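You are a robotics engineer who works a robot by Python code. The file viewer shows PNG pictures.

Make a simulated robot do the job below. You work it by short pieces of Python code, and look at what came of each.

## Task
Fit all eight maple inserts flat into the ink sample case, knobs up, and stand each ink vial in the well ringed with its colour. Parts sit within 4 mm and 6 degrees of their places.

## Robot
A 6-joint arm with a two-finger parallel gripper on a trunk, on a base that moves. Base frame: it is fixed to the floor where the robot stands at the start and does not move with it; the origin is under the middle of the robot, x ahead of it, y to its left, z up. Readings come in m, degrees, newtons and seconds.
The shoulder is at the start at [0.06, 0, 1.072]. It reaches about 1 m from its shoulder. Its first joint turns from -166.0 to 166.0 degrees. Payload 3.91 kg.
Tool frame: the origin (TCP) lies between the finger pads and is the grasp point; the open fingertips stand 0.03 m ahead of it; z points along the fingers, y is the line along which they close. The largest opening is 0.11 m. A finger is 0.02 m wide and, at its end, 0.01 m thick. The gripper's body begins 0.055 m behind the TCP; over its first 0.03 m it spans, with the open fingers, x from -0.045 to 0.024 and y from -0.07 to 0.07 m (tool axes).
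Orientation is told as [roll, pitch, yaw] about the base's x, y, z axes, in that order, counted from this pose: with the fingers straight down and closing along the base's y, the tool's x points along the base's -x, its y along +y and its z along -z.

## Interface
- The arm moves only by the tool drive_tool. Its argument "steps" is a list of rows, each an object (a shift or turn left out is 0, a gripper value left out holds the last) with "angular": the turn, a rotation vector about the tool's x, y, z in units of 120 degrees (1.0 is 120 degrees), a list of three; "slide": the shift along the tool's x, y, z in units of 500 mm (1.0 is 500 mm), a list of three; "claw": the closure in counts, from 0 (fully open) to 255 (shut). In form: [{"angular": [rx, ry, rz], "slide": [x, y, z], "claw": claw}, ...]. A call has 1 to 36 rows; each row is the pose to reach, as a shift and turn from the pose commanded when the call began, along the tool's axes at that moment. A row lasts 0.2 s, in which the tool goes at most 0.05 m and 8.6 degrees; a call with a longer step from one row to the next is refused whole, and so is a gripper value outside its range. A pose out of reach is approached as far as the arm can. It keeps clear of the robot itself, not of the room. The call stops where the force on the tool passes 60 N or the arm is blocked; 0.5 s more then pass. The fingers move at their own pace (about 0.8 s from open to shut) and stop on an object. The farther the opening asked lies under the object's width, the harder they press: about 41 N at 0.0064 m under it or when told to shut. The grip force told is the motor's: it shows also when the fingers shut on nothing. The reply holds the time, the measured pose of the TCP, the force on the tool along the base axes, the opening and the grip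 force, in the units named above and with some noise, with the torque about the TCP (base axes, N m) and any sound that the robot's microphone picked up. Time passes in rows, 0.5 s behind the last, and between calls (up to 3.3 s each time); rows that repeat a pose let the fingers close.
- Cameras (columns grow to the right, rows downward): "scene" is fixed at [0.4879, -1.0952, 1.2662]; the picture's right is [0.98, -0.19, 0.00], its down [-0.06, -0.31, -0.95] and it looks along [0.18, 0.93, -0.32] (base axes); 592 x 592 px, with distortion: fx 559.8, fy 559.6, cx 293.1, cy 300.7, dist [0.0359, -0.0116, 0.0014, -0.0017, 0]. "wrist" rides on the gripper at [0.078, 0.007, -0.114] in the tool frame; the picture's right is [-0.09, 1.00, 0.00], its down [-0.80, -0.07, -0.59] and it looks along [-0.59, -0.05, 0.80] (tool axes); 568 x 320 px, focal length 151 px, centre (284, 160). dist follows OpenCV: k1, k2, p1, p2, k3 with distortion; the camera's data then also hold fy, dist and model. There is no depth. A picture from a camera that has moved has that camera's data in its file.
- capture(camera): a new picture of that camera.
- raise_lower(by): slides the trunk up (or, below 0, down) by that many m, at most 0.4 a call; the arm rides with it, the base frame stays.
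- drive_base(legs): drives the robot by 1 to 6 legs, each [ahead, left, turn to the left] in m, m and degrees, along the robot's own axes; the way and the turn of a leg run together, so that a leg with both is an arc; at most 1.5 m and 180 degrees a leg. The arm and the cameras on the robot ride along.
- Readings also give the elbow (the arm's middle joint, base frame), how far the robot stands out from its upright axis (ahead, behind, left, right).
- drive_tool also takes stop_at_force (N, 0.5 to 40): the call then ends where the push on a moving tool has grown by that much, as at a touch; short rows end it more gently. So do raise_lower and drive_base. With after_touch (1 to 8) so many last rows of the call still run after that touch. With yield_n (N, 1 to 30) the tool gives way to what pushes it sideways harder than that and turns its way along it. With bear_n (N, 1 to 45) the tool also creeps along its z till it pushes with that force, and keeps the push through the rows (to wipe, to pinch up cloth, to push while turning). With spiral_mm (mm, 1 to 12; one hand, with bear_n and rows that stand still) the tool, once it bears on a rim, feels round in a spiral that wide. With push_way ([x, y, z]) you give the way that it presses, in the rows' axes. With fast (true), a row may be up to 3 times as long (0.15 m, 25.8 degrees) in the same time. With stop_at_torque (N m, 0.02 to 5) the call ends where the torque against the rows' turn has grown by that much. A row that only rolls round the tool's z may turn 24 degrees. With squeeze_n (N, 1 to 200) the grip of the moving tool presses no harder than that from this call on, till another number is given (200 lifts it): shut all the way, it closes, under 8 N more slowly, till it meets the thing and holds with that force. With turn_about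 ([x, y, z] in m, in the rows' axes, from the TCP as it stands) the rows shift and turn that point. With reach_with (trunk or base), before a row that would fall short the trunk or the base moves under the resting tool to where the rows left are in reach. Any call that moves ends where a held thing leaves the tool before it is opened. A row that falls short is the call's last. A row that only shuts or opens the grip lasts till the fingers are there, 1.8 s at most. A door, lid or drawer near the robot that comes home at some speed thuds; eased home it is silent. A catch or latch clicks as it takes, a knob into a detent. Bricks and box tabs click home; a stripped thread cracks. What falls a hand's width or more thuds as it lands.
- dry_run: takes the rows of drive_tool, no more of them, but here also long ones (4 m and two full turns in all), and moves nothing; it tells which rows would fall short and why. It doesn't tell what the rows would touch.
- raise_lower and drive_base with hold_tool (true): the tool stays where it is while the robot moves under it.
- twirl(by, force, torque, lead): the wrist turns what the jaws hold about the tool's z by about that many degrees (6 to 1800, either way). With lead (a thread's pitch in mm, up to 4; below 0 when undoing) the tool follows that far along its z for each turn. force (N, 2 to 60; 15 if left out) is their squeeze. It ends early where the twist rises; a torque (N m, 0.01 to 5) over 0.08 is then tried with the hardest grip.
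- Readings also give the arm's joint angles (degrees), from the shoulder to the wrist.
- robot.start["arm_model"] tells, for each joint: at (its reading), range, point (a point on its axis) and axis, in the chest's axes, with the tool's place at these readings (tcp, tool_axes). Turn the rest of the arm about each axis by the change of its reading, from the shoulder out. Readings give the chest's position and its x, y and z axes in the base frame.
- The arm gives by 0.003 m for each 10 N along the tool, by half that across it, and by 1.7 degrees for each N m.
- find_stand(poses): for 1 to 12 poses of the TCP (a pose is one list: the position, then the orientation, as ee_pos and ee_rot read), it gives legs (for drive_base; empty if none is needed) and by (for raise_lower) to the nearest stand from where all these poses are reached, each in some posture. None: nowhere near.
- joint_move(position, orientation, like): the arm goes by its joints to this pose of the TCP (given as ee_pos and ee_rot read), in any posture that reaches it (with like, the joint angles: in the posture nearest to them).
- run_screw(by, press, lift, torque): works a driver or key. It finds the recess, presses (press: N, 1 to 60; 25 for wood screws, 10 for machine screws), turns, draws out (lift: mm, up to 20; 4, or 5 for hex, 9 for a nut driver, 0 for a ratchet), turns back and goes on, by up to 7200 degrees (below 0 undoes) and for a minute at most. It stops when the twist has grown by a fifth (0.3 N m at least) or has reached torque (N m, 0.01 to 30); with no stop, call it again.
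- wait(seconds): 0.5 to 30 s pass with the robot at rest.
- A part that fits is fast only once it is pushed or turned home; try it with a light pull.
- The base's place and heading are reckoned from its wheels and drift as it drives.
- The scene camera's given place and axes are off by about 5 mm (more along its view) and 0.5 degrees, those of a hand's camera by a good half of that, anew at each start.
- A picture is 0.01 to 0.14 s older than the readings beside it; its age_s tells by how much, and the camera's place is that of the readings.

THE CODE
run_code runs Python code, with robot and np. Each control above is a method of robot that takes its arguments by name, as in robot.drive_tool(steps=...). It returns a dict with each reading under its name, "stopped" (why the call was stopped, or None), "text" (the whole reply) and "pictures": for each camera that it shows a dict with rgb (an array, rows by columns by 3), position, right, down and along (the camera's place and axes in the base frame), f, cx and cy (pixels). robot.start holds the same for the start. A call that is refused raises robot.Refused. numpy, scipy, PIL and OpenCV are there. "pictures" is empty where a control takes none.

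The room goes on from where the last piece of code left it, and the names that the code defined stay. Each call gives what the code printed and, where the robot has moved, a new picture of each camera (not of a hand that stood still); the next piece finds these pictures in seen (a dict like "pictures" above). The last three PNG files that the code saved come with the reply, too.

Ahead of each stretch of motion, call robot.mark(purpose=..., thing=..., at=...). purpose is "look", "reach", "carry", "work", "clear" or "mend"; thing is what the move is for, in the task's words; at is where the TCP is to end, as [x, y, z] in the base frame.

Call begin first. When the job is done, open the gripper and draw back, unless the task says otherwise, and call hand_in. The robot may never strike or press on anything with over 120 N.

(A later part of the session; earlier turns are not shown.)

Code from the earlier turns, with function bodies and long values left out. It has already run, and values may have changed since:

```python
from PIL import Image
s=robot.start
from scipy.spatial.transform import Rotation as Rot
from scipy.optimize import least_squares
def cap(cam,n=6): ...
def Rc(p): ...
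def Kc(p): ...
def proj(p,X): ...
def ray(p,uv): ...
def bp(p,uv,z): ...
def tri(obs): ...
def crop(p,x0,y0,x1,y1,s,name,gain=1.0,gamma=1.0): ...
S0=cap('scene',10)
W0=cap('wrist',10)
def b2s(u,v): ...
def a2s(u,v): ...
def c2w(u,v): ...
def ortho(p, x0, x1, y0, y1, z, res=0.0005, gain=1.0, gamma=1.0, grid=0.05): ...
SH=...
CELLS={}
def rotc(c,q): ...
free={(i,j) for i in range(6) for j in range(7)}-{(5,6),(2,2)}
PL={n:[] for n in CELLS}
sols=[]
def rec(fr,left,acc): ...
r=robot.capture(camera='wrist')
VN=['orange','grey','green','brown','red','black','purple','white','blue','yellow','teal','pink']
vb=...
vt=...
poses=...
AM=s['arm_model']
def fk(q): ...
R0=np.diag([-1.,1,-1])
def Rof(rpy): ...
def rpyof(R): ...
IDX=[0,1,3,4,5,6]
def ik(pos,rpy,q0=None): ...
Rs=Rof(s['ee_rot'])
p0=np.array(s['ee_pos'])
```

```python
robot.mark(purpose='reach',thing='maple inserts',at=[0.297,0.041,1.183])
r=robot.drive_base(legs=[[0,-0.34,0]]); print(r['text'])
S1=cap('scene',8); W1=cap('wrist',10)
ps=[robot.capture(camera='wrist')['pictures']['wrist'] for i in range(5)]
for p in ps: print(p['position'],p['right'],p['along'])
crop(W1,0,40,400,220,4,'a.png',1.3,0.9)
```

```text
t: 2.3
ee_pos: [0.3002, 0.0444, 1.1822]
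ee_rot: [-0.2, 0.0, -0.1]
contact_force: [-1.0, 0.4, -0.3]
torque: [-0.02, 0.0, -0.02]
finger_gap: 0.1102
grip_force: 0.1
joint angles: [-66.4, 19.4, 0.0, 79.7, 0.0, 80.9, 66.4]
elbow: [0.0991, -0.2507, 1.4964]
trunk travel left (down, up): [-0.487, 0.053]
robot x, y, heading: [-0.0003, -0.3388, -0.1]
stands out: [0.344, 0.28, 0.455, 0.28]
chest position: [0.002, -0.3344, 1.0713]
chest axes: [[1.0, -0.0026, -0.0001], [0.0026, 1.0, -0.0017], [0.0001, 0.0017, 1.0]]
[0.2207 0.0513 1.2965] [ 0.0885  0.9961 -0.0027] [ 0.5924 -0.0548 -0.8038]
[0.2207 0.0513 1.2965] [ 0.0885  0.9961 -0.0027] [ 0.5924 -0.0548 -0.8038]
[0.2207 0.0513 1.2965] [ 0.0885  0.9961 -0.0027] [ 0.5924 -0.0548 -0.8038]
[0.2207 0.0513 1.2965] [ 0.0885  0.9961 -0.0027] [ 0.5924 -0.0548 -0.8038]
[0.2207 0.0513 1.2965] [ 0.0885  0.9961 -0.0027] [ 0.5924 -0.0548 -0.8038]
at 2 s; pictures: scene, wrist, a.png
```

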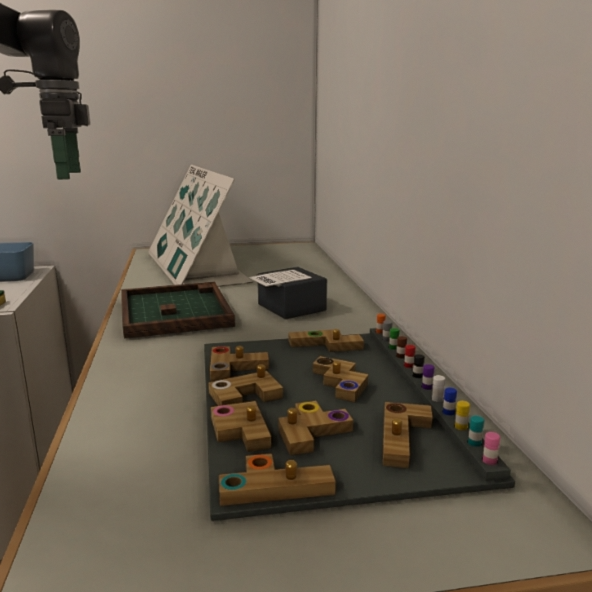

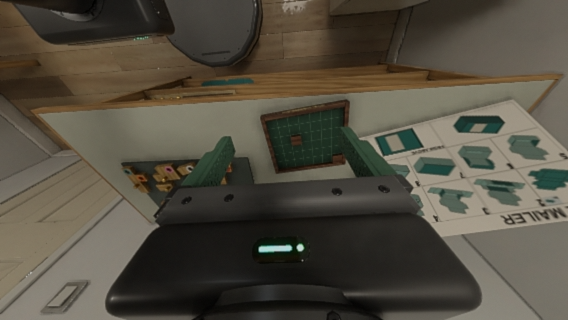

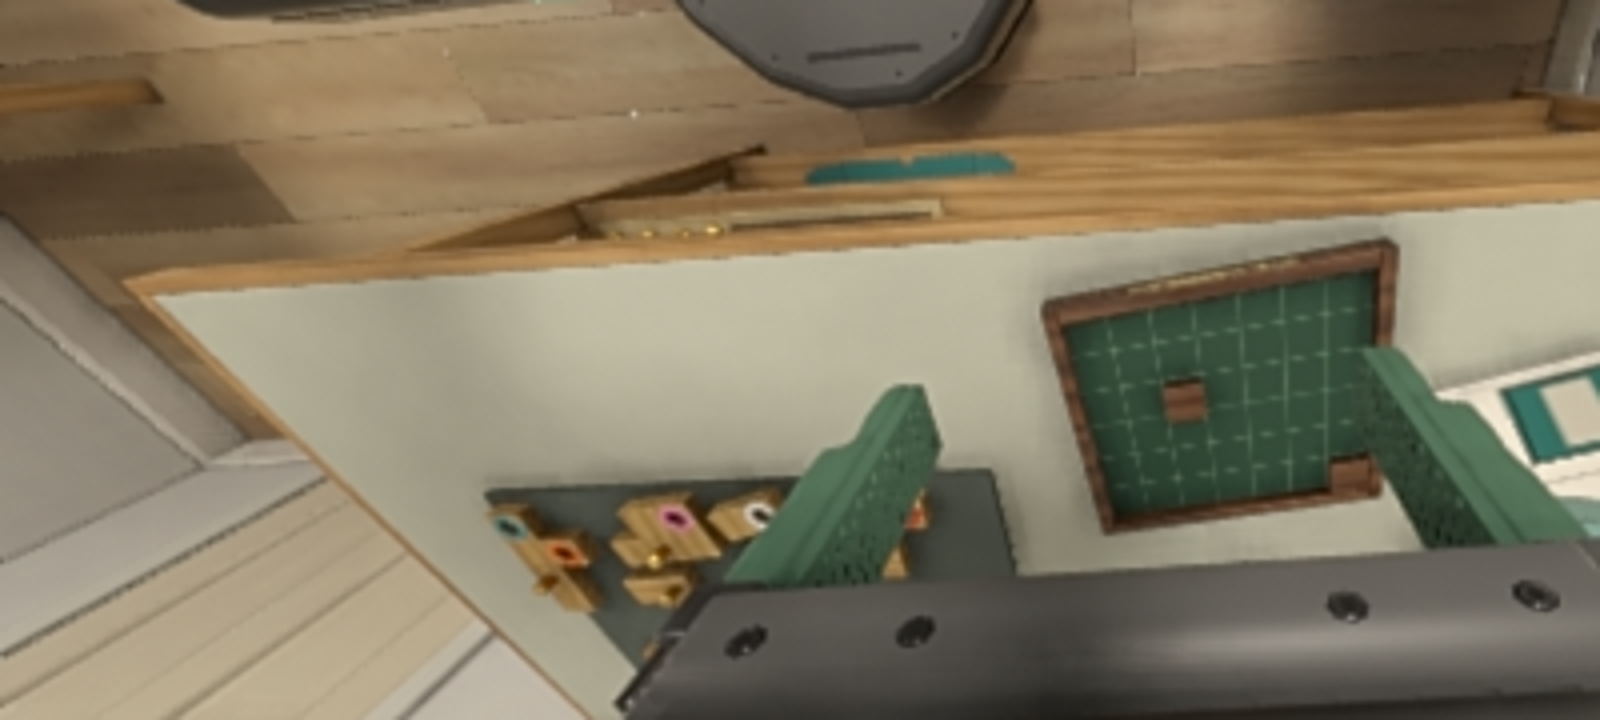

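```python
LAST=r; LOG=[]
def state(r):
    global LAST; LAST=r; return r
def cur(): return np.array(LAST['ee_pos'],float),np.array(LAST['ee_rot'],float)
def clawof(g): return int(round(np.clip(255*(1-g/0.11),0,255)))
def unwrap_to(a,ref): return a+360*round((ref-a)/360)
YAW=[0.0]   # unwrapped yaw of the hand
def path(wps,v=0.046,w=8.0,rnd=0.03,a0=0.3,aend=0.25):
    """wps: list of (pos,rpy). returns list of (pos,rpy) rows, rounded corners, eased ends"""
    p,e=cur(); e[2]=unwrap_to(e[2],YAW[0])
    P=[np.r_[p,e]]+[np.r_[np.array(a,float),np.array(b,float)] for a,b in wps]
    pts=[P[0]]
    for i in range(1,len(P)-1):
        l0=np.linalg.norm((P[i]-P[i-1])[:3]);l1=np.linalg.norm((P[i+1]-P[i])[:3])
        f0=min(0.5,rnd/max(l0,1e-9));f1=min(0.5,rnd/max(l1,1e-9))
        A=P[i]+(P[i-1]-P[i])*f0;B=P[i]+(P[i+1]-P[i])*f1
        for t in np.linspace(0,1,12): pts.append((1-t)**2*A+2*t*(1-t)*P[i]+t*t*B)
    pts.append(P[-1]); pts=np.array(pts)
    d=np.diff(pts,axis=0); ds=np.maximum(np.linalg.norm(d[:,:3],axis=1)/v,np.linalg.norm(d[:,3:],axis=1)/w)+1e-9
    S=np.r_[0,np.cumsum(ds)]; L=S[-1]
    for n in range(1,200):
        k=np.arange(n); sp=np.minimum(1,np.minimum(a0*(k+1),aend*(n-k)))
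        if sp.sum()>=L: break
    ss=np.cumsum(sp)/sp.sum()*L
    return [(np.array([np.interp(x,S,pts[:,j]) for j in range(3)]),np.array([np.interp(x,S,pts[:,j]) for j in range(3,6)])) for x in ss]
def torows(poses,claw=None,base=None):
    p,e=base if base is not None else cur(); R=Rof(e); rows=[]; prev=np.zeros(3)
    for k,(a,b) in enumerate(poses):
        rv=Rot.from_matrix(R.T@Rof(b)).as_rotvec(); n=np.linalg.norm(rv)
        if n>1e-6:
            alt=rv*(1-2*np.pi/n)
            if np.linalg.norm(alt-prev)<np.linalg.norm(rv-prev): rv=alt
        prev=rv
        row={'slide':[float(x) for x in R.T@(a-p)/0.5],'angular':[float(x) for x in np.degrees(rv)/120]}
        if claw is not None:
            c=claw[k] if hasattr(claw,'__len__') else claw
            if c is not None: row['claw']=int(c)
        rows.append(row)
    return rows
def show(r):
    print({k:r.get(k) for k in('t','stopped','ee_pos','ee_rot','contact_force','torque','finger_gap','grip_force','joint angles')})
    ex=[l for l in r['text'].split('\n') if not any(l.startswith(k) for k in('t:','ee_','contact_force','torque','finger_gap','grip_force','joint angles','elbow','trunk travel','robot x','stands out','chest'))]
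    if ex: print('   ',ex)
def run(poses,claw=None,dry=True,**kw):
    rows=torows(poses,claw)
    assert len(rows)<=36,len(rows)
    if dry:
        t=robot.dry_run(steps=rows)['text']
        assert 'every row is in reach' in t,t
    r=state(robot.drive_tool(steps=rows,**kw)); YAW[0]=unwrap_to(r['ee_rot'][2],poses[-1][1][2]); LOG.append({k:v for k,v in r.items() if k!='pictures'}); show(r); return r
def go(wps,claw=None,pk={},**kw): return run(path(wps,**pk),claw,**kw)
VIEWS=[]
def look(tag,n=8):
    p=cap('wrist',n); p['tag']=tag; p['ee']=cur(); p['gap']=LAST['finger_gap']; VIEWS.append(p); return p
W1['tag']='w1';W1['ee']=cur();W1['gap']=0.11;VIEWS.append(W1)
print(robot.dry_run(steps=[{'angular':[0,0,-1.6]}])['text'])
robot.mark(purpose='reach',thing='maple insert N (passing over the ink sample case)',at=[0.49,0.03,0.99])
go([([0.49,0.03,0.99],[0,0,0])],claw=clawof(0.034))
W2=look('case')
crop(W2,140,30,460,200,5,'a.png',1.4,0.85)
print(W2['position'])
```

```text
every row is in reach
{'t': 5.1, 'stopped': None, 'ee_pos': [0.4896, 0.0287, 0.9909], 'ee_rot': [0.1, 0.1, -0.1], 'contact_force': [-0.8, 0.1, 0.4], 'torque': [-0.04, -0.04, 0.01], 'finger_gap': 0.0345, 'grip_force': 0.0, 'joint angles': [-47.2, 44.6, 0.0, 74.1, 0.2, 61.1, 47.1]}
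    ["joints allow a turn about the tool's z of: [120.0, -220.0]"]
[0.41   0.0351 1.1029]
at 5 s; pictures: scene, wrist, a.png
```

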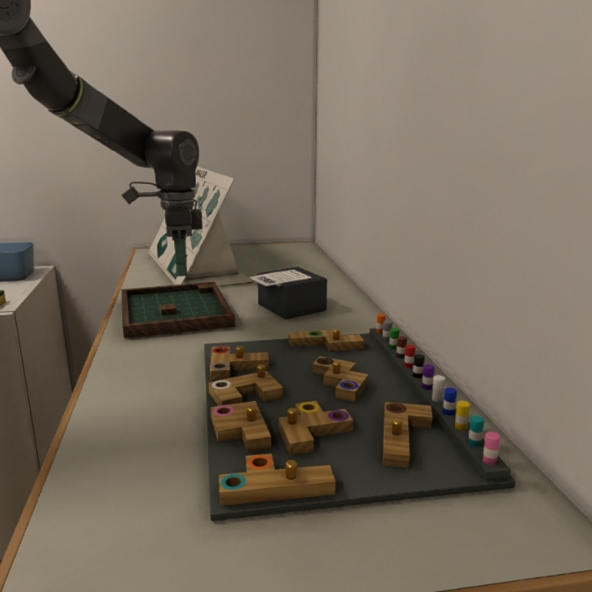

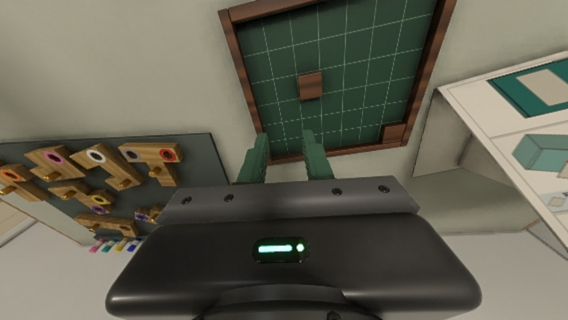

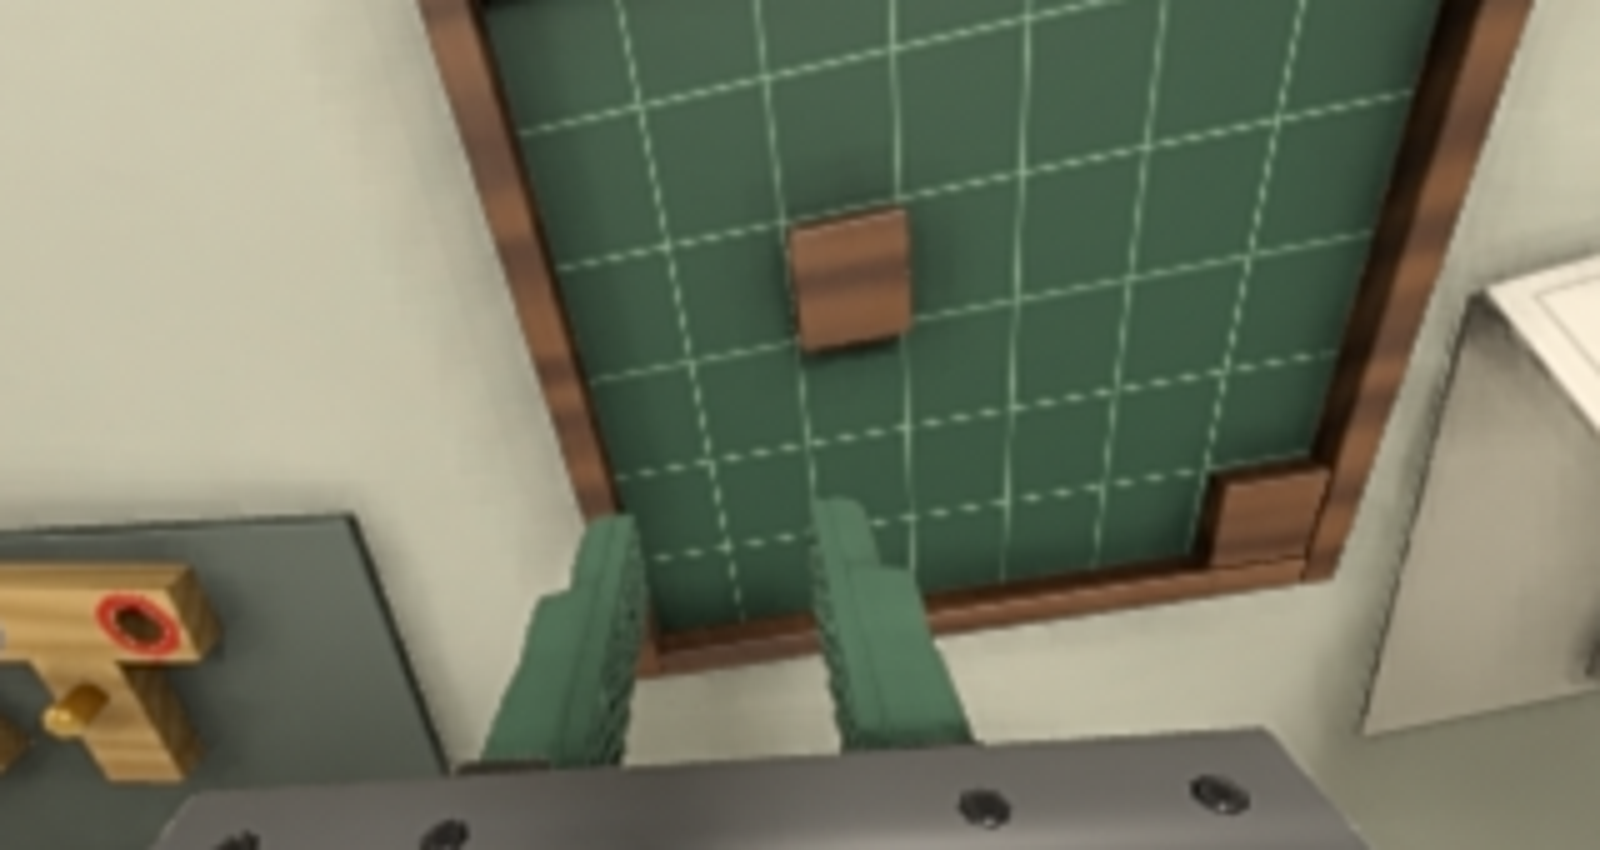

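```python
src=r'''
import numpy as np, cv2
from scipy.spatial import cKDTree
from scipy.ndimage import map_coordinates
def Rz(a):
    a=np.radians(a); c,s_=np.cos(a),np.sin(a); return np.array([[c,-s_,0],[s_,c,0],[0,0,1.]])
def outline(cells):
    E={}
    for (i,j) in cells:
        for (di,dj),a,b in (((0,-1),(-1,-1),(1,-1)),((1,0),(1,-1),(1,1)),((0,1),(1,1),(-1,1)),((-1,0),(-1,1),(-1,-1))):
            if (i+di,j+dj) not in cells: E[(2*i+a[0],2*j+a[1])]=(2*i+b[0],2*j+b[1])
    st=min(E); V=[st]
    while E[V[-1]]!=st: V.append(E[V[-1]])
    V=np.array(V,float)/2; out=[];ins=[]
    for k in range(len(V)):
        d0=V[k]-V[k-1]; d1=V[(k+1)%len(V)]-V[k]
        if abs(d0@d1)<0.5: out.append(V[k]); ins.append(np.array([-d0[1],d0[0]])+np.array([-d1[1],d1[0]]))
    return np.array(out),np.array(ins)
OUT={n:outline(CELLS[n]) for n in CELLS}
def seg(a,b,n,m=0.0):
    t=(m+(1-2*m)*(np.arange(n)+0.5)/n)[:,None]; a=np.array(a,float);b=np.array(b,float)
    d=(b-a)/np.linalg.norm(b-a); return a+(b-a)*t,np.tile(d,(n,1))
def circ(c,r,n):
    t=np.arange(n)*2*np.pi/n; return np.array(c)+r*np.c_[np.cos(t),np.sin(t),0*t],np.c_[-np.sin(t),np.cos(t),0*t]
_cache={}
def local(name,P):
    key=(name,)+tuple(P[k] for k in (('pitch','mx','my','wall','rim','blk','blkh','base') if name=='case' else ('pitch','ins','th','ro','ri','insb')))
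    if key in _cache: return _cache[key]
    if len(_cache)>3000: _cache.clear()
    L=[];p=P['pitch']
    if name=='case':   # origin: middle of the floor
        hx,hy=3*p+P['mx'],3.5*p+P['my']
        for i in range(1,6): L.append((seg([(i-3)*p,-3.5*p,0],[(i-3)*p,3.5*p,0],56),'grid'))
        for j in range(1,7): L.append((seg([-3*p,(j-3.5)*p,0],[3*p,(j-3.5)*p,0],48),'grid'))
        def rect(cx,cy,a,b,z,n,k):
            C=[[cx-a,cy-b,z],[cx+a,cy-b,z],[cx+a,cy+b,z],[cx-a,cy+b,z]]
            for q in range(4): L.append((seg(C[q],C[(q+1)%4],n,0.03),k))
        rect(0,0,hx,hy,0,40,'infloor'); rect(0,0,hx,hy,P['rim'],40,'intop')
        rect(0,0,hx+P['wall'],hy+P['wall'],P['rim'],40,'outtop'); rect(0,0,hx+P['wall'],hy+P['wall'],-P['base'],40,'outbot')
        for (i,j) in ((2,2),(5,6)):
            rect((i-2.5)*p,(j-3)*p,P['blk'],P['blk'],P['blkh'],8,'blktop'); rect((i-2.5)*p,(j-3)*p,P['blk'],P['blk'],0,8,'blkbot')
    else:   # origin: foot of the knob, on the top face
        V,I=OUT[name]; Q=V*p+I*P['ins']; Qb=V*p+I*P['insb']
        for k in range(len(V)):
            k2=(k+1)%len(V); n=int(round(np.linalg.norm(V[k2]-V[k])*10))
            L.append((seg(np.r_[Q[k],0],np.r_[Q[k2],0],n,0.5/n),'top'))
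            L.append((seg(np.r_[Qb[k],-P['th']],np.r_[Qb[k2],-P['th']],n,0.5/n),'bot'))
            L.append((seg(np.r_[Q[k],0],np.r_[Qb[k],-P['th']],5,0.1),'vert'))
        for c,ch in CELLS[name].items():
            if ch not in 'XK':
                L.append((circ([c[0]*p,c[1]*p,0],P['ro'],24),'ro')); L.append((circ([c[0]*p,c[1]*p,0],P['ri'],16),'ri'))
    X=np.vstack([l[0][0] for l in L]);T=np.vstack([l[0][1] for l in L])
    eid=np.concatenate([[k]*len(l[0][0]) for k,l in enumerate(L)]); kind=np.concatenate([[l[1]]*len(l[0][0]) for l in L])
    _cache[key]=(X,T,eid,kind); return _cache[key]
def opose(o,P):
    R=Rz(P[o+'.a'])
    if o+'.rx' in P: R=Rot.from_rotvec(np.radians([P[o+'.rx'],P[o+'.ry'],0])).as_matrix()@R
    z=P[o+'.z'] if o+'.z' in P else (P['zmat'] if o.endswith('@m') else P['case.z']+P['th'])
    return R,np.array([P[o+'.x'],P[o+'.y'],z])
def oname(o): return o.split('@')[0]
def world(o,P):
    X,T,eid,kind=local(oname(o),P); R,t=opose(o,P); return X@R.T+t,T@R.T,eid,kind
def boxes(o,P):
    R,t=opose(o,P);p=P['pitch'];B=[];n=oname(o)
    if n=='case':
        hx,hy,w,h,b=3*p+P['mx'],3.5*p+P['my'],P['wall'],P['rim'],-P['base']
        B+=[([-hx-w,-hy-w,b],[-hx,hy+w,h]),([hx,-hy-w,b],[hx+w,hy+w,h]),([-hx-w,-hy-w,b],[hx+w,-hy,h]),([-hx-w,hy,b],[hx+w,hy+w,h]),([-hx-w,-hy-w,b],[hx+w,hy+w,0])]
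        for (i,j) in ((2,2),(5,6)):
            c=np.array([(i-2.5)*p,(j-3)*p]); B.append((np.r_[c-P['blk'],0],np.r_[c+P['blk'],P['blkh']]))
    else:
        h=p/2-max(P['ins'],P['insb'])
        for c in CELLS[n]:
            for d in((1,0),(0,1)):
                c2=(c[0]+d[0],c[1]+d[1])
                if c2 in CELLS[n]: B.append((np.r_[np.array(c)*p-h,-P['th']],np.r_[np.array(c2)*p+h,0]))
        B.append(([-0.008,-0.008,0],[0.008,0.008,0.026]))
    return [(R,t,np.array(a,float),np.array(b,float)) for a,b in B]
def hidden(C,X,BX,eps=0.0002):
    h=np.zeros(len(X),bool)
    for R,t,a,b in BX:
        o=(C-t)@R; D=(X-C)@R; D[np.abs(D)<1e-12]=1e-12
        t0=(a+eps-o)/D;t1=(b-eps-o)/D
        tn=np.minimum(t0,t1).max(1);tf=np.maximum(t0,t1).min(1)
        h|=(tn<tf)&(tn<1)&(tf>0)
    return h
def cam(v,P):
    k='S' if 'dist' in v else 'W'; R=Rc(v) if '_R' not in v else v['_R']; v['_R']=R
    dr=np.radians([P[k+'.r%d'%i] for i in range(3)]); dt=np.array([P[k+'.t%d'%i] for i in range(3)])
    pos=v['position']+dt@R; R2=Rot.from_rotvec(dr).as_matrix().T@R
    tg=v['tag']
    if tg+'.t0' in P:
        pos=pos+np.array([P[tg+'.t%d'%i] for i in range(3)]); R2=R2@Rot.from_rotvec(np.radians([P[tg+'.r%d'%i] for i in range(3)])).as_matrix().T
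    c={kk:v[kk] for kk in('f','fy','cx','cy','dist','rgb') if kk in v}
    if k=='W': c['f']=v['f']*(1+P['W.f'])
    c.update(position=pos,right=R2[0],down=R2[1],along=R2[2]); return c
CAM_T=np.array([0.078,0.007,-0.114])
def gripmask(v):
    H,W=v['rgb'].shape[:2]; m=np.zeros((H,W),np.uint8)
    if 'dist' in v: return m
    cv2.fillPoly(m,[np.array([(172,184),(402,172),(424,205),(487,300),(487,320),(100,320),(100,295),(152,220)],np.int32)],1)
    g=v['gap']/2
    for sg in(-1,1):
        for (z0,z1,th,xw) in((0.0,0.031,0.0095,0.011),(-0.06,0.004,0.0175,0.012),(-0.06,-0.02,0.022,0.013)):
            pts=np.array([[x,sg*y,z] for x in(-xw,xw) for y in(g-0.001,g+th) for z in(z0,z1)])
            Y=(pts-FCAM[1])@FCAM[0].T; uv=Y[:,:2]/Y[:,2:]*v['f']+[v['cx'],v['cy']]
            cv2.fillConvexPoly(m,cv2.convexHull(np.round(uv).astype(np.int32)),1)
    return cv2.dilate(m,np.ones((5,5),np.uint8))
def chans(v):
    if '_ch' not in v:
        a=v['rgb'].astype(float); Y=a@[0.299,0.587,0.114]
        v['_ch']=[Y,0.5*(a[...,0]-Y),0.4*(a[...,2]-Y)]
    return v['_ch']
def match(v,P,rng=2.5,iso=2.3,thr=5,objs=None):
    c=cam(v,P); BX=sum([boxes(o,P) for o in v['objs']],[])+v.get('extra',[]); gm=gripmask(v); H,W=gm.shape
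    if 'mask' in v: gm=gm|v['mask']
    A=[]
    for k,o in enumerate(v['objs']):
        X,T,eid,kind=world(o,P)
        fr=((X-c['position'])@c['along'])>0.03
        uv=proj(c,X); tu=proj(c,X+T*1e-4)-uv; sc=np.linalg.norm(tu,axis=1); tu/=sc[:,None]+1e-12
        ok=fr&(uv[:,0]>4)&(uv[:,0]<W-5)&(uv[:,1]>4)&(uv[:,1]<H-5)
        ok[ok]=~hidden(c['position'],X[ok],BX)
        # dense copy for the isolation test
        A.append((o,np.nonzero(ok)[0],uv[ok],tu[ok],eid[ok]+1000*k,kind[ok],sc[ok]*1e4,X[ok]))
    U=np.vstack([a[2] for a in A]);TU=np.vstack([a[3] for a in A]);EI=np.concatenate([a[4] for a in A]);SC=np.concatenate([a[6] for a in A])
    if len(U)==0: return []
    U2=np.vstack([U+TU*(SC*d)[:,None] for d in(-0.001,0,0.001)]);EI2=np.tile(EI,3); tree=cKDTree(U2)
    M=[];ch=chans(v); ds=np.arange(-rng-1,rng+1.01,0.25)
    for o,idx,uv,tu,eid,kind,sc,X in A:
        if len(idx)==0 or (objs is not None and o not in objs): continue
        ok=gm[np.round(uv[:,1]).astype(int),np.round(uv[:,0]).astype(int)]==0
        nb=tree.query_ball_point(uv,iso); ok&=np.array([np.all(EI2[n]==e) for n,e in zip(nb,eid)])
        nr=np.c_[-tu[:,1],tu[:,0]]
        prof=[]
        for im in ch:
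            acc=0
            for tt in(-1,0,1):
                pp=uv[:,None,:]+nr[:,None,:]*ds[None,:,None]+tu[:,None,:]*tt
                acc=acc+cv2.remap(im.astype(np.float32),pp[...,0].astype(np.float32),pp[...,1].astype(np.float32),cv2.INTER_CUBIC)/3
            prof.append(acc)
        prof=np.array(prof)
        g=np.sqrt(((prof[:,:,6:-2]-prof[:,:,2:-6])**2).sum(0)); rd=prof[0][:,4:-4]-(prof[0][:,8:]+prof[0][:,:-8])/2
        g=np.where((kind=='grid')[:,None],rd*1.5,g); d2=ds[4:-4]
        pk=np.zeros_like(g,bool); pk[:,1:-1]=(g[:,1:-1]>=g[:,:-2])&(g[:,1:-1]>g[:,2:])
        sco=np.where(pk,g*np.exp(-0.5*(d2/(0.7*rng))**2),0); k=sco.argmax(1); r_=np.arange(len(k)); gk=g[r_,k]
        ok&=(sco[r_,k]>0)&(gk>thr)
        kk=np.clip(k,2,g.shape[1]-3); a_,b_,c_=g[r_,kk-2],g[r_,kk],g[r_,kk+2]
        off=d2[kk]+0.5*np.clip(0.5*(a_-c_)/(a_-2*b_+c_-1e-9),-1,1)
        w=np.clip(gk/20,0,1)*np.array([KW.get(x,1) for x in kind])*np.clip(sc*0.003/2.0,0,1)**0.5
        ok&=w>0
        if ok.sum(): M.append(dict(o=o,idx=idx[ok],uv=(uv+nr*off[:,None])[ok],n=nr[ok],w=w[ok],kind=kind[ok]))
    return M
KW={'ri':0.5,'bot':0.5,'outbot':0.4,'vert':0.6,'infloor':0.5,'blkbot':0.4}
def vres(v,M,P):
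    c=cam(v,P)
    if not M: return np.zeros(0)
    XX=[]
    for m in M:
        R,t=opose(m['o'],P); XX.append(local(oname(m['o']),P)[0][m['idx']]@R.T+t)
    return ((proj(c,np.vstack(XX))-np.vstack([m['uv'] for m in M]))*np.vstack([m['n'] for m in M])).sum(1)
def isang(k): return k.endswith('.a') or '.r' in k
def fit(views,P,free,prior={},rngs=(3,2,1.5),verbose=True,objs=None,sig=0.3):
    free=list(free); st=np.array([0.01 if isang(k) else 1e-5 for k in free])
    for rng in rngs:
        MM=[match(v,P,rng,objs=objs) for v in views]
        for it in range(4):
            Hs=np.zeros((len(free),)*2); gs=np.zeros(len(free))
            for v,M in zip(views,MM):
                if not M: continue
                r0=vres(v,M,P); w=np.concatenate([m['w'] for m in M]); J=np.zeros((len(r0),len(free)))
                pre={m['o'] for m in M}|{v['tag'],'S' if 'dist' in v else 'W'}
                for j,k in enumerate(free):
                    if '.' in k and k.rsplit('.',1)[0] not in pre and k!='case.z': continue
                    x=P[k];P[k]=x+st[j];J[:,j]=(vres(v,M,P)-r0)/st[j];P[k]=x
                ww=w**2/sig**2/(1+(r0/(0.2*rng+0.05))**2)*0.3
                Hs+=J.T@(J*ww[:,None]); gs+=J.T@(r0*ww)
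            for j,k in enumerate(free):
                m,sd=prior.get(k,(P[k],3 if isang(k) else 0.005)); Hs[j,j]+=1/sd**2; gs[j]+=(P[k]-m)/sd**2
            dx=-np.linalg.solve(Hs,gs)
            for j,k in enumerate(free): P[k]=float(P[k]+dx[j])
    sd=dict(zip(free,np.sqrt(np.diag(np.linalg.inv(Hs)))))
    if verbose:
        for v,M in zip(views,MM):
            r0=vres(v,M,P)
            if len(r0): print(v['tag'],len(r0),'mad %.2f'%(1.48*np.median(np.abs(r0))),end='; ')
        print()
    return sd
def pp(P,keys,sd={}):
    print('  '.join('%s=%s%s'%(k,('%.2f'%P[k] if isang(k) else '%.2f'%(P[k]*1000)),('' if k not in sd else '(%.2f)'%(sd[k]*(1 if isang(k) else 1000)))) for k in keys))
def overlay(v,P,box,sc,name,gain=1.3,gamma=0.85,pts=True):
    x0,y0,x1,y1=box; a=v['rgb'][y0:y1,x0:x1]
    a=np.clip(255*(np.clip(a*gain,0,255)/255)**gamma,0,255).astype(np.uint8); a=cv2.resize(a,None,fx=sc,fy=sc,interpolation=cv2.INTER_CUBIC)
    c=cam(v,P); BX=sum([boxes(o,P) for o in v['objs']],[]); gm=gripmask(v)[y0:y1,x0:x1]
    for o in v['objs']:
        X,T,eid,kind=world(o,P); ok=~hidden(c['position'],X,BX)&(((X-c['position'])@c['along'])>0.03)
        for u in (proj(c,X[ok])-[x0,y0]+0.5)*sc-0.5:
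            if abs(u).max()<5000: cv2.circle(a,(int(round(u[0])),int(round(u[1]))),1,(0,255,255),-1)
    cs,_=cv2.findContours(cv2.resize(gm,None,fx=sc,fy=sc,interpolation=cv2.INTER_NEAREST),cv2.RETR_LIST,cv2.CHAIN_APPROX_SIMPLE); cv2.drawContours(a,cs,-1,(255,0,255),1)
    Image.fromarray(a).save(name)
'''
open('vis.py','w').write(src); exec(src)
Rt0=Rof(s['ee_rot']); FCAM=[Rc(W0)@Rt0,CAM_T.copy()]
P=dict(pitch=0.032,mx=0.001,my=0.001,wall=0.012,rim=0.018,blk=0.015,blkh=0.016,base=0.006,ins=0.001,insb=0.001,th=0.02,ro=0.0145,ri=0.009,zmat=0.877)
P['W.f']=0.
for k in 'SW':
    for i in range(3): P[k+'.r%d'%i]=0.;P[k+'.t%d'%i]=0.
# grid crossings in the close picture -> first guess of the case
g=[((640,105),(1,1)),((1275,118),(2,6)),((712,463),(4,1)),((1102,488),(5,5)),((1020,298),(3,4))]
for z in(0.85,0.856,0.86):
    X=bp(W2,[(140+u/5-.5,30+v/5-.5) for (u,v),_ in g],z); G=np.array([c for _,c in g],float)-[3,3.5]
    zc=G[:,0]+1j*G[:,1]; co=np.linalg.lstsq(np.c_[zc,np.ones(5)],X[:,0]+1j*X[:,1],rcond=None)[0]; print(z,abs(co[0]),np.degrees(np.angle(co[0])),co[1],np.abs(co[0]*zc+co[1]-X[:,0]-1j*X[:,1]).round(4))
print(seen['wrist']['position'],W2['position'])
```

```text
0.85 0.03418853312536541 5.185023001106201 (0.47034625137707187+0.10427516739981957j) [0.0003 0.0008 0.0006 0.0011 0.0014]
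0.856 0.03337741727422984 5.185023001106199 (0.468914549090546+0.10263400091346553j) [0.0003 0.0008 0.0006 0.0011 0.0014]
0.86 0.03283667337347278 5.1850230011061775 (0.46796008089952845+0.10153988992256291j) [0.0003 0.0008 0.0006 0.0011 0.0014]
[0.41   0.0351 1.1029] [0.41   0.0351 1.1029]
at 5 s; pictures: none, as the robot has not moved
```

```python
init=dict(T=(0.5635,-0.231,-3),U=(0.59,-0.3085,16),P=(0.559,-0.4335,5),Y=(0.589,-0.5665,-3),F=(0.611,-0.4515,1),W=(0.7085,-0.319,-31),L=(0.736,-0.5025,-22),N=(0.744,-0.186,0))
for n,(x,y,a) in init.items(): P[n+'@m.x'],P[n+'@m.y'],P[n+'@m.a']=x,y,float(a)
P.update({'case.x':0.468,'case.y':0.1015,'case.a':5.2,'case.z':0.86,'pitch':0.0328})
ONMAT=[n+'@m' for n in init]
S0['tag']='s0';S0['objs']=ONMAT+['case'];W2['objs']=['case'];W1['objs']=['case']
def xya(o): return [o+'.x',o+'.y',o+'.a']
CS=['pitch','mx','my','wall','rim','blk','blkh','base']
sd=fit([W2],P,xya('case')+['pitch'],rngs=(3,2))
sd=fit([W2],P,xya('case')+CS+['W.r0','W.r1'],rngs=(3,2,2,1.5)); pp(P,sd,sd)
overlay(W2,P,(200,0,480,180),5,'a.png')
pc=P['pitch'];P['pitch']=0.032
S0['objs']=ONMAT
sd=fit([S0],P,sum([xya(o) for o in ONMAT],[]),rngs=(3,2))
sd=fit([S0],P,sum([xya(o) for o in ONMAT],[])+['pitch','ins','insb','th','ro','ri'],rngs=(3,2,1.5)); pp(P,sd,sd)
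overlay(S0,P,(195,320,450,515),5,'b.png'); P['pitch']=pc
```

```text
case 588 mad 0.49; 
case 607 mad 0.12; 
case.x=468.83(0.60)  case.y=101.04(0.74)  case.a=5.14(0.09)  pitch=32.83(0.05)  mx=0.64(0.20)  my=0.67(0.24)  wall=11.44(0.14)  rim=13.05(0.38)  blk=15.82(0.21)  blkh=12.97(0.49)  base=6.00(5.00)  W.r0=-0.20(0.13)  W.r1=-0.11(0.16)
s0 799 mad 0.47; 
s0 905 mad 0.15; 
T@m.x=562.37(0.39)  T@m.y=-232.55(0.56)  T@m.a=-4.89(1.04)  U@m.x=587.66(0.32)  U@m.y=-311.39(0.35)  U@m.a=14.55(0.46)  P@m.x=557.62(0.18)  P@m.y=-435.62(0.29)  P@m.a=5.08(0.34)  Y@m.x=586.64(0.16)  Y@m.y=-567.82(0.16)  Y@m.a=-2.79(0.20)  F@m.x=610.02(0.17)  F@m.y=-453.51(0.28)  F@m.a=3.88(0.30)  W@m.x=706.12(0.39)  W@m.y=-320.84(0.44)  W@m.a=-35.80(0.62)  L@m.x=735.76(0.18)  L@m.y=-504.51(0.27)  L@m.a=-20.85(0.21)  N@m.x=741.65(0.62)  N@m.y=-187.04(0.52)  N@m.a=-1.44(0.70)  pitch=32.17(0.08)  ins=0.36(0.10)  insb=0.68(0.33)  th=17.12(0.43)  ro=13.73(0.17)  ri=8.40(0.26)
at 5 s; pictures: a.png, b.png
```

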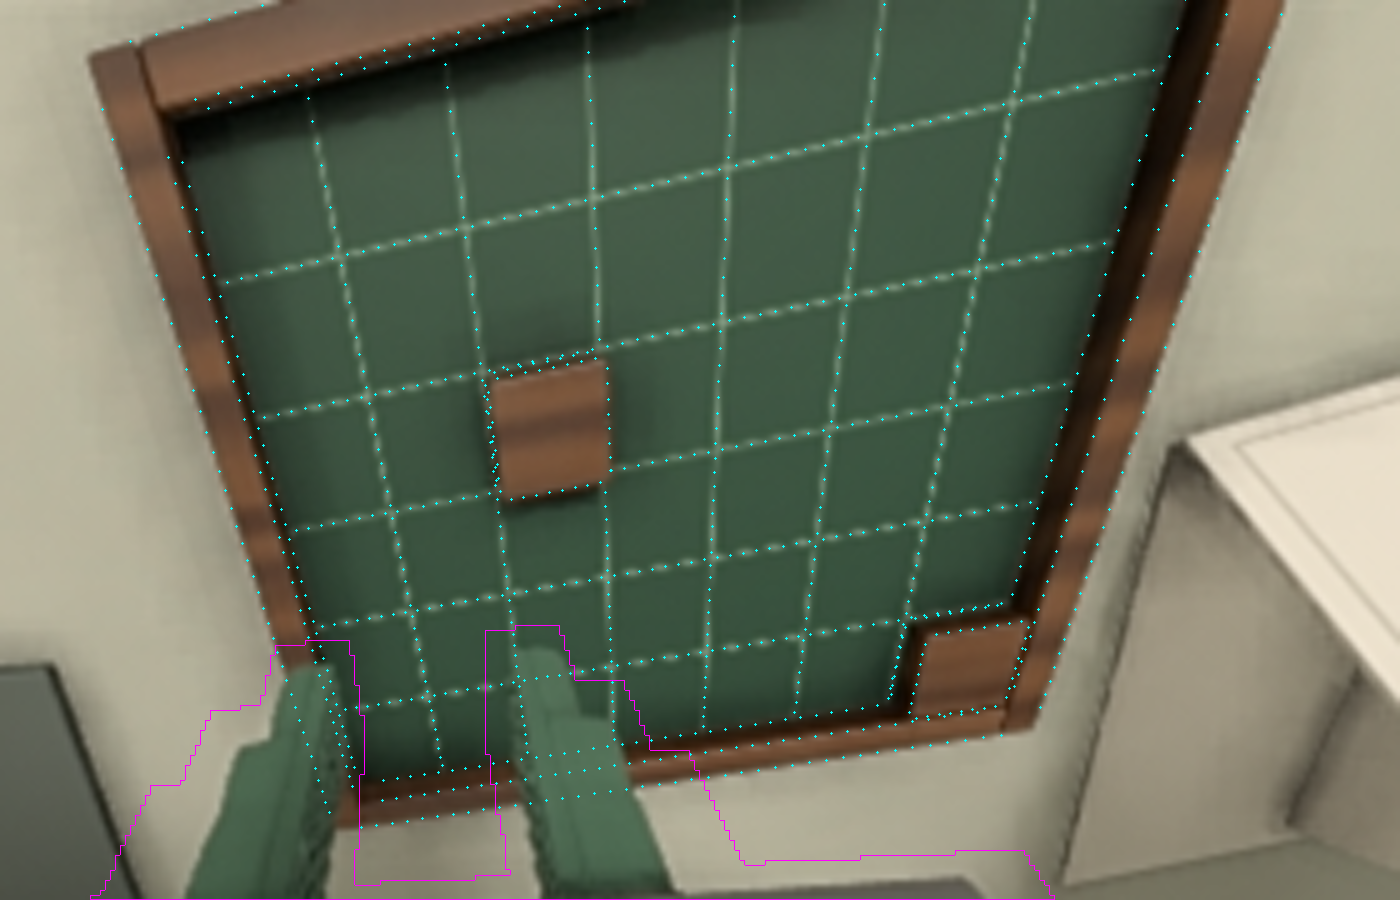

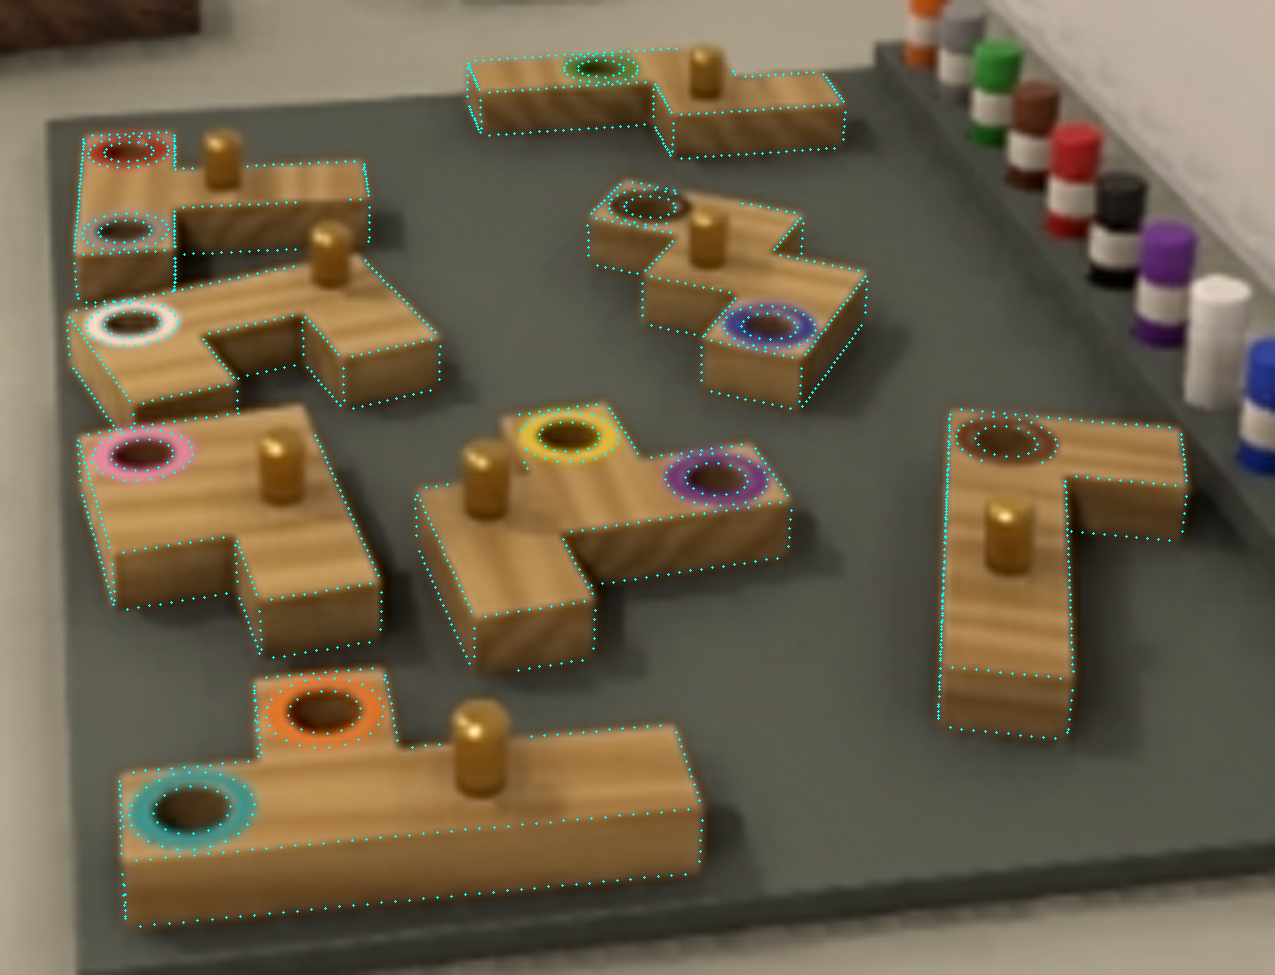

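```python
PRI={}
for i in range(3):
    PRI['W.r%d'%i]=(0,0.35);PRI['W.t%d'%i]=(0,0.003);PRI['S.r%d'%i]=(0,0.6);PRI['S.t%d'%i]=(0,0.008)
PRI['W.f']=(0,0.002)
def addview(v,objs,st=0.0004,sr=0.06):
    v['objs']=list(objs)
    for i in range(3):
        P.setdefault(v['tag']+'.t%d'%i,0.);P.setdefault(v['tag']+'.r%d'%i,0.);PRI[v['tag']+'.t%d'%i]=(0,st);PRI[v['tag']+'.r%d'%i]=(0,sr)
def vk(v): return [v['tag']+'.%s%d'%(a,i) for a in'tr' for i in range(3)]
W2['tag']='w2'
addview(W2,['case']+ONMAT); addview(W1,['case']+ONMAT,0.001,0.1); S0['objs']=ONMAT+['case']
WK=['W.%s%d'%(a,i) for a in'tr' for i in range(3)];SK=['S.%s%d'%(a,i) for a in'tr' for i in range(3)]
PS=['ins','insb','th','ro','ri']
P['pitch']=0.0325;P['case.z']=0.8625
MATK=sum([xya(o) for o in ONMAT],[])
sd=fit([W2],P,xya('case'),rngs=(3,2))
fr=xya('case')+['case.z','zmat']+CS+PS+WK+SK+vk(W1)+vk(W2)+MATK
sd=fit([S0,W1,W2],P,fr,PRI,rngs=(4,3,3,2,2,1.5)); pp(P,sd,sd)
overlay(S0,P,(110,270,380,400),5,'b.png');overlay(W2,P,(0,120,240,260),5,'a.png');overlay(W1,P,(110,90,370,200),5,'c.png')
```

```text
w2 1044 mad 0.32; 
s0 1067 mad 0.21; w1 470 mad 0.15; w2 1118 mad 0.22; 
case.x=465.43(1.91)  case.y=98.47(1.91)  case.a=5.03(0.19)  case.z=865.36(2.31)  zmat=878.55(2.29)  pitch=32.06(0.12)  mx=0.58(0.16)  my=0.79(0.20)  wall=11.14(0.13)  rim=12.68(0.30)  blk=15.52(0.21)  blkh=12.81(0.42)  base=12.58(0.88)  ins=0.26(0.09)  insb=0.61(0.34)  th=17.09(0.42)  ro=13.66(0.16)  ri=8.39(0.26)  W.t0=-1.04(1.86)  W.t1=-1.17(1.97)  W.t2=-0.68(2.15)  W.r0=0.02(0.09)  W.r1=-0.16(0.12)  W.r2=0.09(0.16)  S.t0=5.69(3.23)  S.t1=-4.28(2.61)  S.t2=8.85(3.43)  S.r0=-0.01(0.08)  S.r1=-0.25(0.19)  S.r2=0.14(0.11)  w1.t0=-0.79(0.79)  w1.t1=0.61(0.75)  w1.t2=-0.24(0.82)  w1.r0=0.03(0.07)  w1.r1=0.06(0.08)  w1.r2=-0.04(0.08)  w2.t0=0.10(0.38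)  w2.t1=-0.11(0.38)  w2.t2=0.04(0.39)  w2.r0=-0.01(0.05)  w2.r1=-0.02(0.06)  w2.r2=0.01(0.06)  T@m.x=560.77(1.48)  T@m.y=-223.00(1.48)  T@m.a=-5.54(0.59)  U@m.x=590.97(1.48)  U@m.y=-303.25(1.48)  U@m.a=14.56(0.45)  P@m.x=561.36(1.54)  P@m.y=-426.92(1.59)  P@m.a=5.15(0.39)  Y@m.x=590.66(1.74)  Y@m.y=-559.31(1.79)  Y@m.a=-2.84(0.29)  F@m.x=613.81(1.58)  F@m.y=-445.29(1.61)  F@m.a=3.92(0.35)  W@m.x=709.11(1.59)  W@m.y=-313.02(1.59)  W@m.a=-35.66(0.61)  L@m.x=739.01(1.77)  L@m.y=-496.56(1.78)  L@m.a=-20.74(0.28)  N@m.x=743.96(1.71)  N@m.y=-179.25(1.78)  N@m.a=-1.70(0.75)
at 5 s; pictures: b.png, a.png, c.png
```

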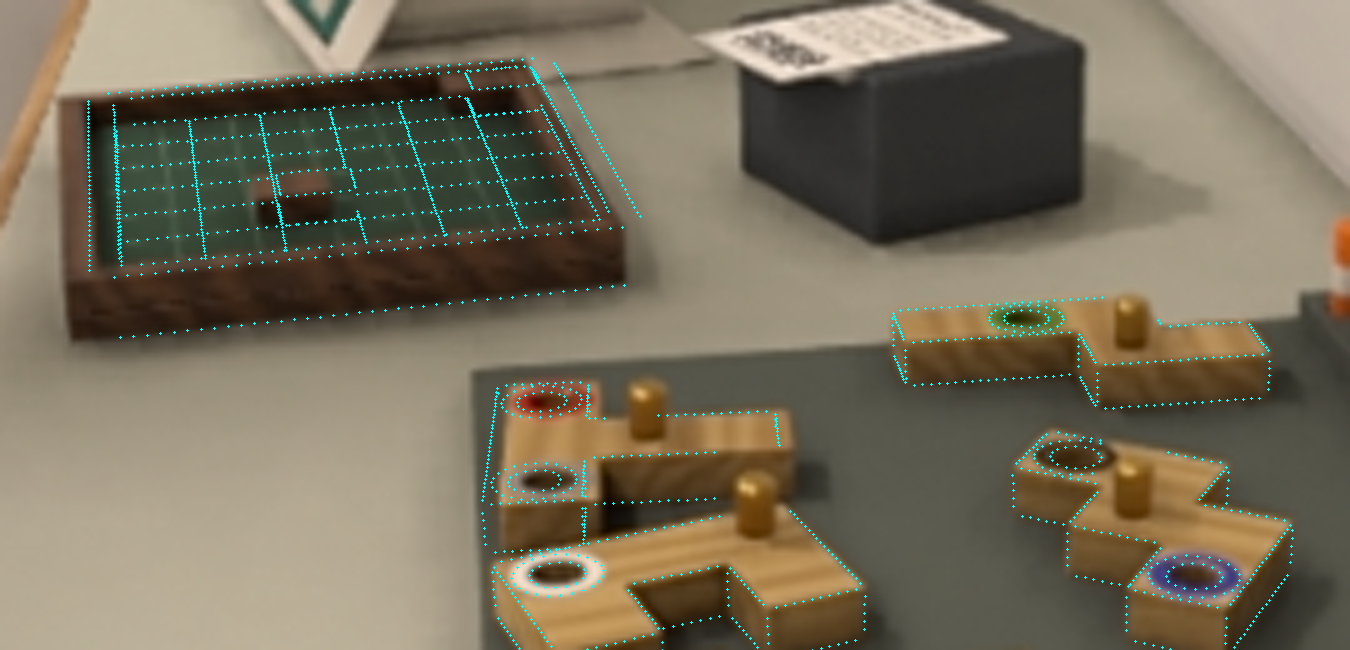

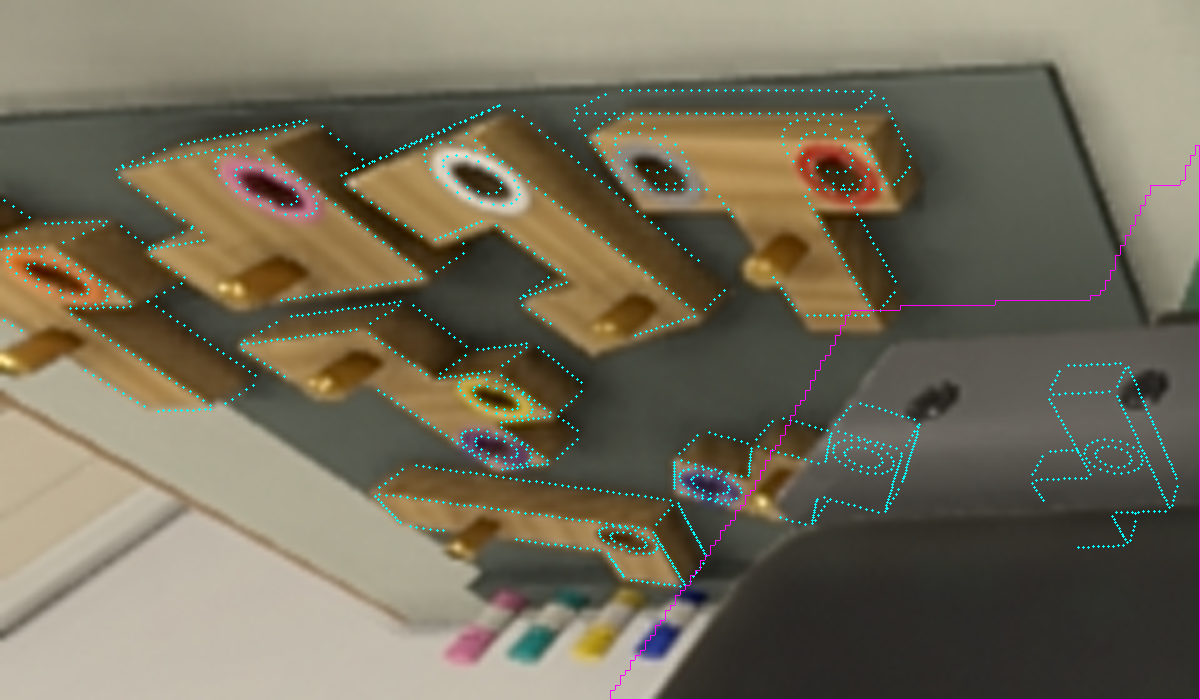

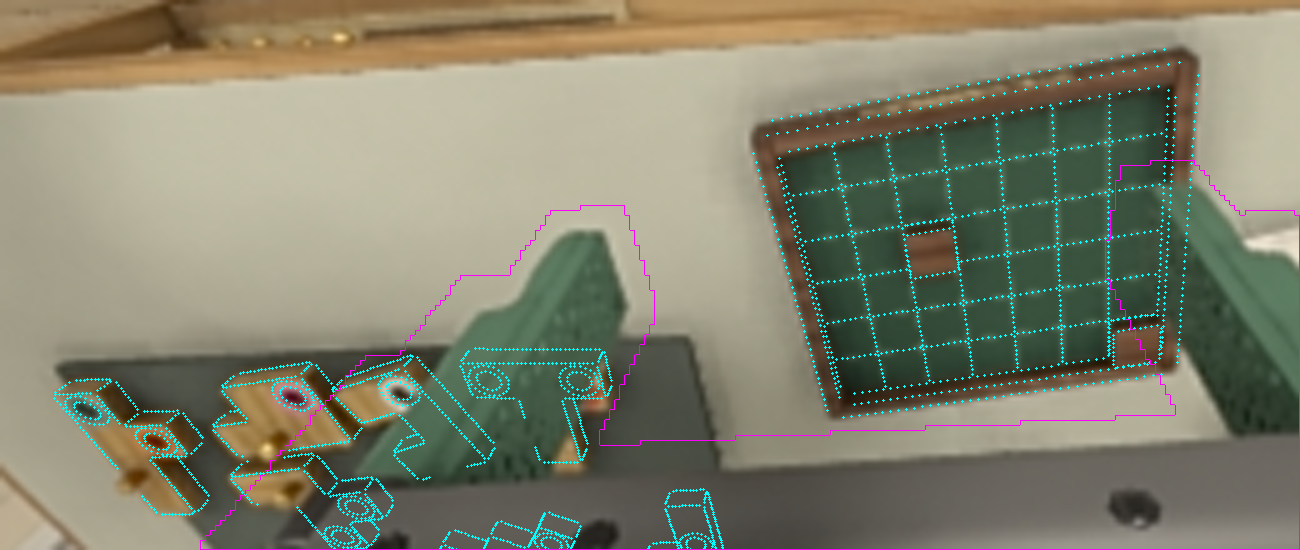

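```python
P['T@m.x']+=0.008
sd=fit([W2],P,xya('T@m'),rngs=(3,2,2),objs=['T@m'])
hx,hy=3*P['pitch']+P['mx']+P['wall'],3.5*P['pitch']+P['my']+P['wall']
Rk,tk=opose('case',P)
X=[Rk@np.array(c)+tk for c in([-hx,-hy,P['rim']],[hx,-hy,P['rim']],[-hx,hy,P['rim']],[hx,hy,P['rim']])]
U=[(110+u/9-.5,270+v/9-.5) for u,v in((118,508),(1120,400),(105,180),(943,108))]
def wellpos(o,ch,P=P):
    R,t=opose(o,P); c=[c for c,h in CELLS[oname(o)].items() if h==ch][0]; return R@np.array([c[0]*P['pitch'],c[1]*P['pitch'],0])+t
for o,ch,uv in(('T@m','r',(122,200)),('U@m','w',(126,339)),('P@m','p',(133,443)),('Y@m','t',(174,727)),('F@m','y',(475,428)),('W@m','b',(636,340)),('L@m','n',(826,431))):
    X.append(wellpos(o,ch));U.append(a2s(*uv))
X=np.array(X);U=np.array(U)
def f(x):
    for k,v in zip(SK,x):P[k]=v
    return np.r_[(proj(cam(S0,P),X)-U).ravel(),x[:3]/0.01,x[3:]/0.7]
o=least_squares(f,np.zeros(6),x_scale=[.001]*3+[.1]*3);print(f(o.x).round(1))
sd=fit([S0],P,MATK,rngs=(4,3,2))
sd=fit([S0,W1,W2],P,fr,PRI,rngs=(3,3,2,2,1.5)); pp(P,sd,sd)
overlay(S0,P,(110,270,450,515),4,'b.png');overlay(W2,P,(0,120,240,260),5,'a.png')
```

```text
w2 116 mad 0.16; 
[ 0.1 -0.1  0.8  0.8  0.2 -0.5  0.6 -0.   0.8  0.  -1.7  0.2 -0.6  0.2
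  1.2  0.2 -0.1 -0.1 -1.  -0.3 -0.1 -0.4 -0.7  0.1  1.4  0.4  1.   0.3]
s0 1177 mad 0.29; 
s0 1139 mad 0.17; w1 477 mad 0.15; w2 1152 mad 0.15; 
case.x=466.89(1.90)  case.y=98.67(1.90)  case.a=5.32(0.19)  case.z=865.16(2.31)  zmat=878.36(2.28)  pitch=32.13(0.12)  mx=0.62(0.15)  my=0.68(0.20)  wall=11.24(0.13)  rim=12.78(0.29)  blk=15.49(0.21)  blkh=12.76(0.40)  base=12.58(0.82)  ins=0.29(0.08)  insb=0.67(0.31)  th=17.16(0.41)  ro=13.75(0.15)  ri=8.33(0.23)  W.t0=-1.31(1.85)  W.t1=-0.25(1.96)  W.t2=-0.16(2.15)  W.r0=-0.10(0.09)  W.r1=0.01(0.12)  W.r2=-0.11(0.16)  S.t0=0.87(3.14)  S.t1=-3.51(2.54)  S.t2=9.13(3.38)  S.r0=0.04(0.08)  S.r1=0.55(0.18)  S.r2=0.26(0.10)  w1.t0=-1.13(0.79)  w1.t1=0.13(0.75)  w1.t2=-0.31(0.81)  w1.r0=0.00(0.07)  w1.r1=0.09(0.08)  w1.r2=-0.05(0.07)  w2.t0=0.17(0.38)  w2.t1=-0.04(0.38)  w2.t2=0.05(0.39)  w2.r0=-0.00(0.05)  w2.r1=-0.03(0.06)  w2.r2=0.02(0.05)  T@m.x=573.63(1.46)  T@m.y=-223.86(1.47)  T@m.a=-5.75(0.41)  U@m.x=597.90(1.47)  U@m.y=-303.35(1.48)  U@m.a=14.16(0.40)  P@m.x=566.70(1.54)  P@m.y=-427.31(1.58)  P@m.a=4.37(0.37)  Y@m.x=594.24(1.73)  Y@m.y=-559.80(1.78)  Y@m.a=-3.44(0.28)  F@m.x=618.84(1.58)  F@m.y=-445.88(1.60)  F@m.a=3.26(0.34)  W@m.x=716.11(1.58)  W@m.y=-314.48(1.59)  W@m.a=-36.37(0.62)  L@m.x=743.67(1.76)  L@m.y=-498.37(1.76)  L@m.a=-21.51(0.28)  N@m.x=753.10(1.69)  N@m.y=-180.82(1.76)  N@m.a=-2.27(0.74)
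at 5 s; pictures: b.png, a.png
```

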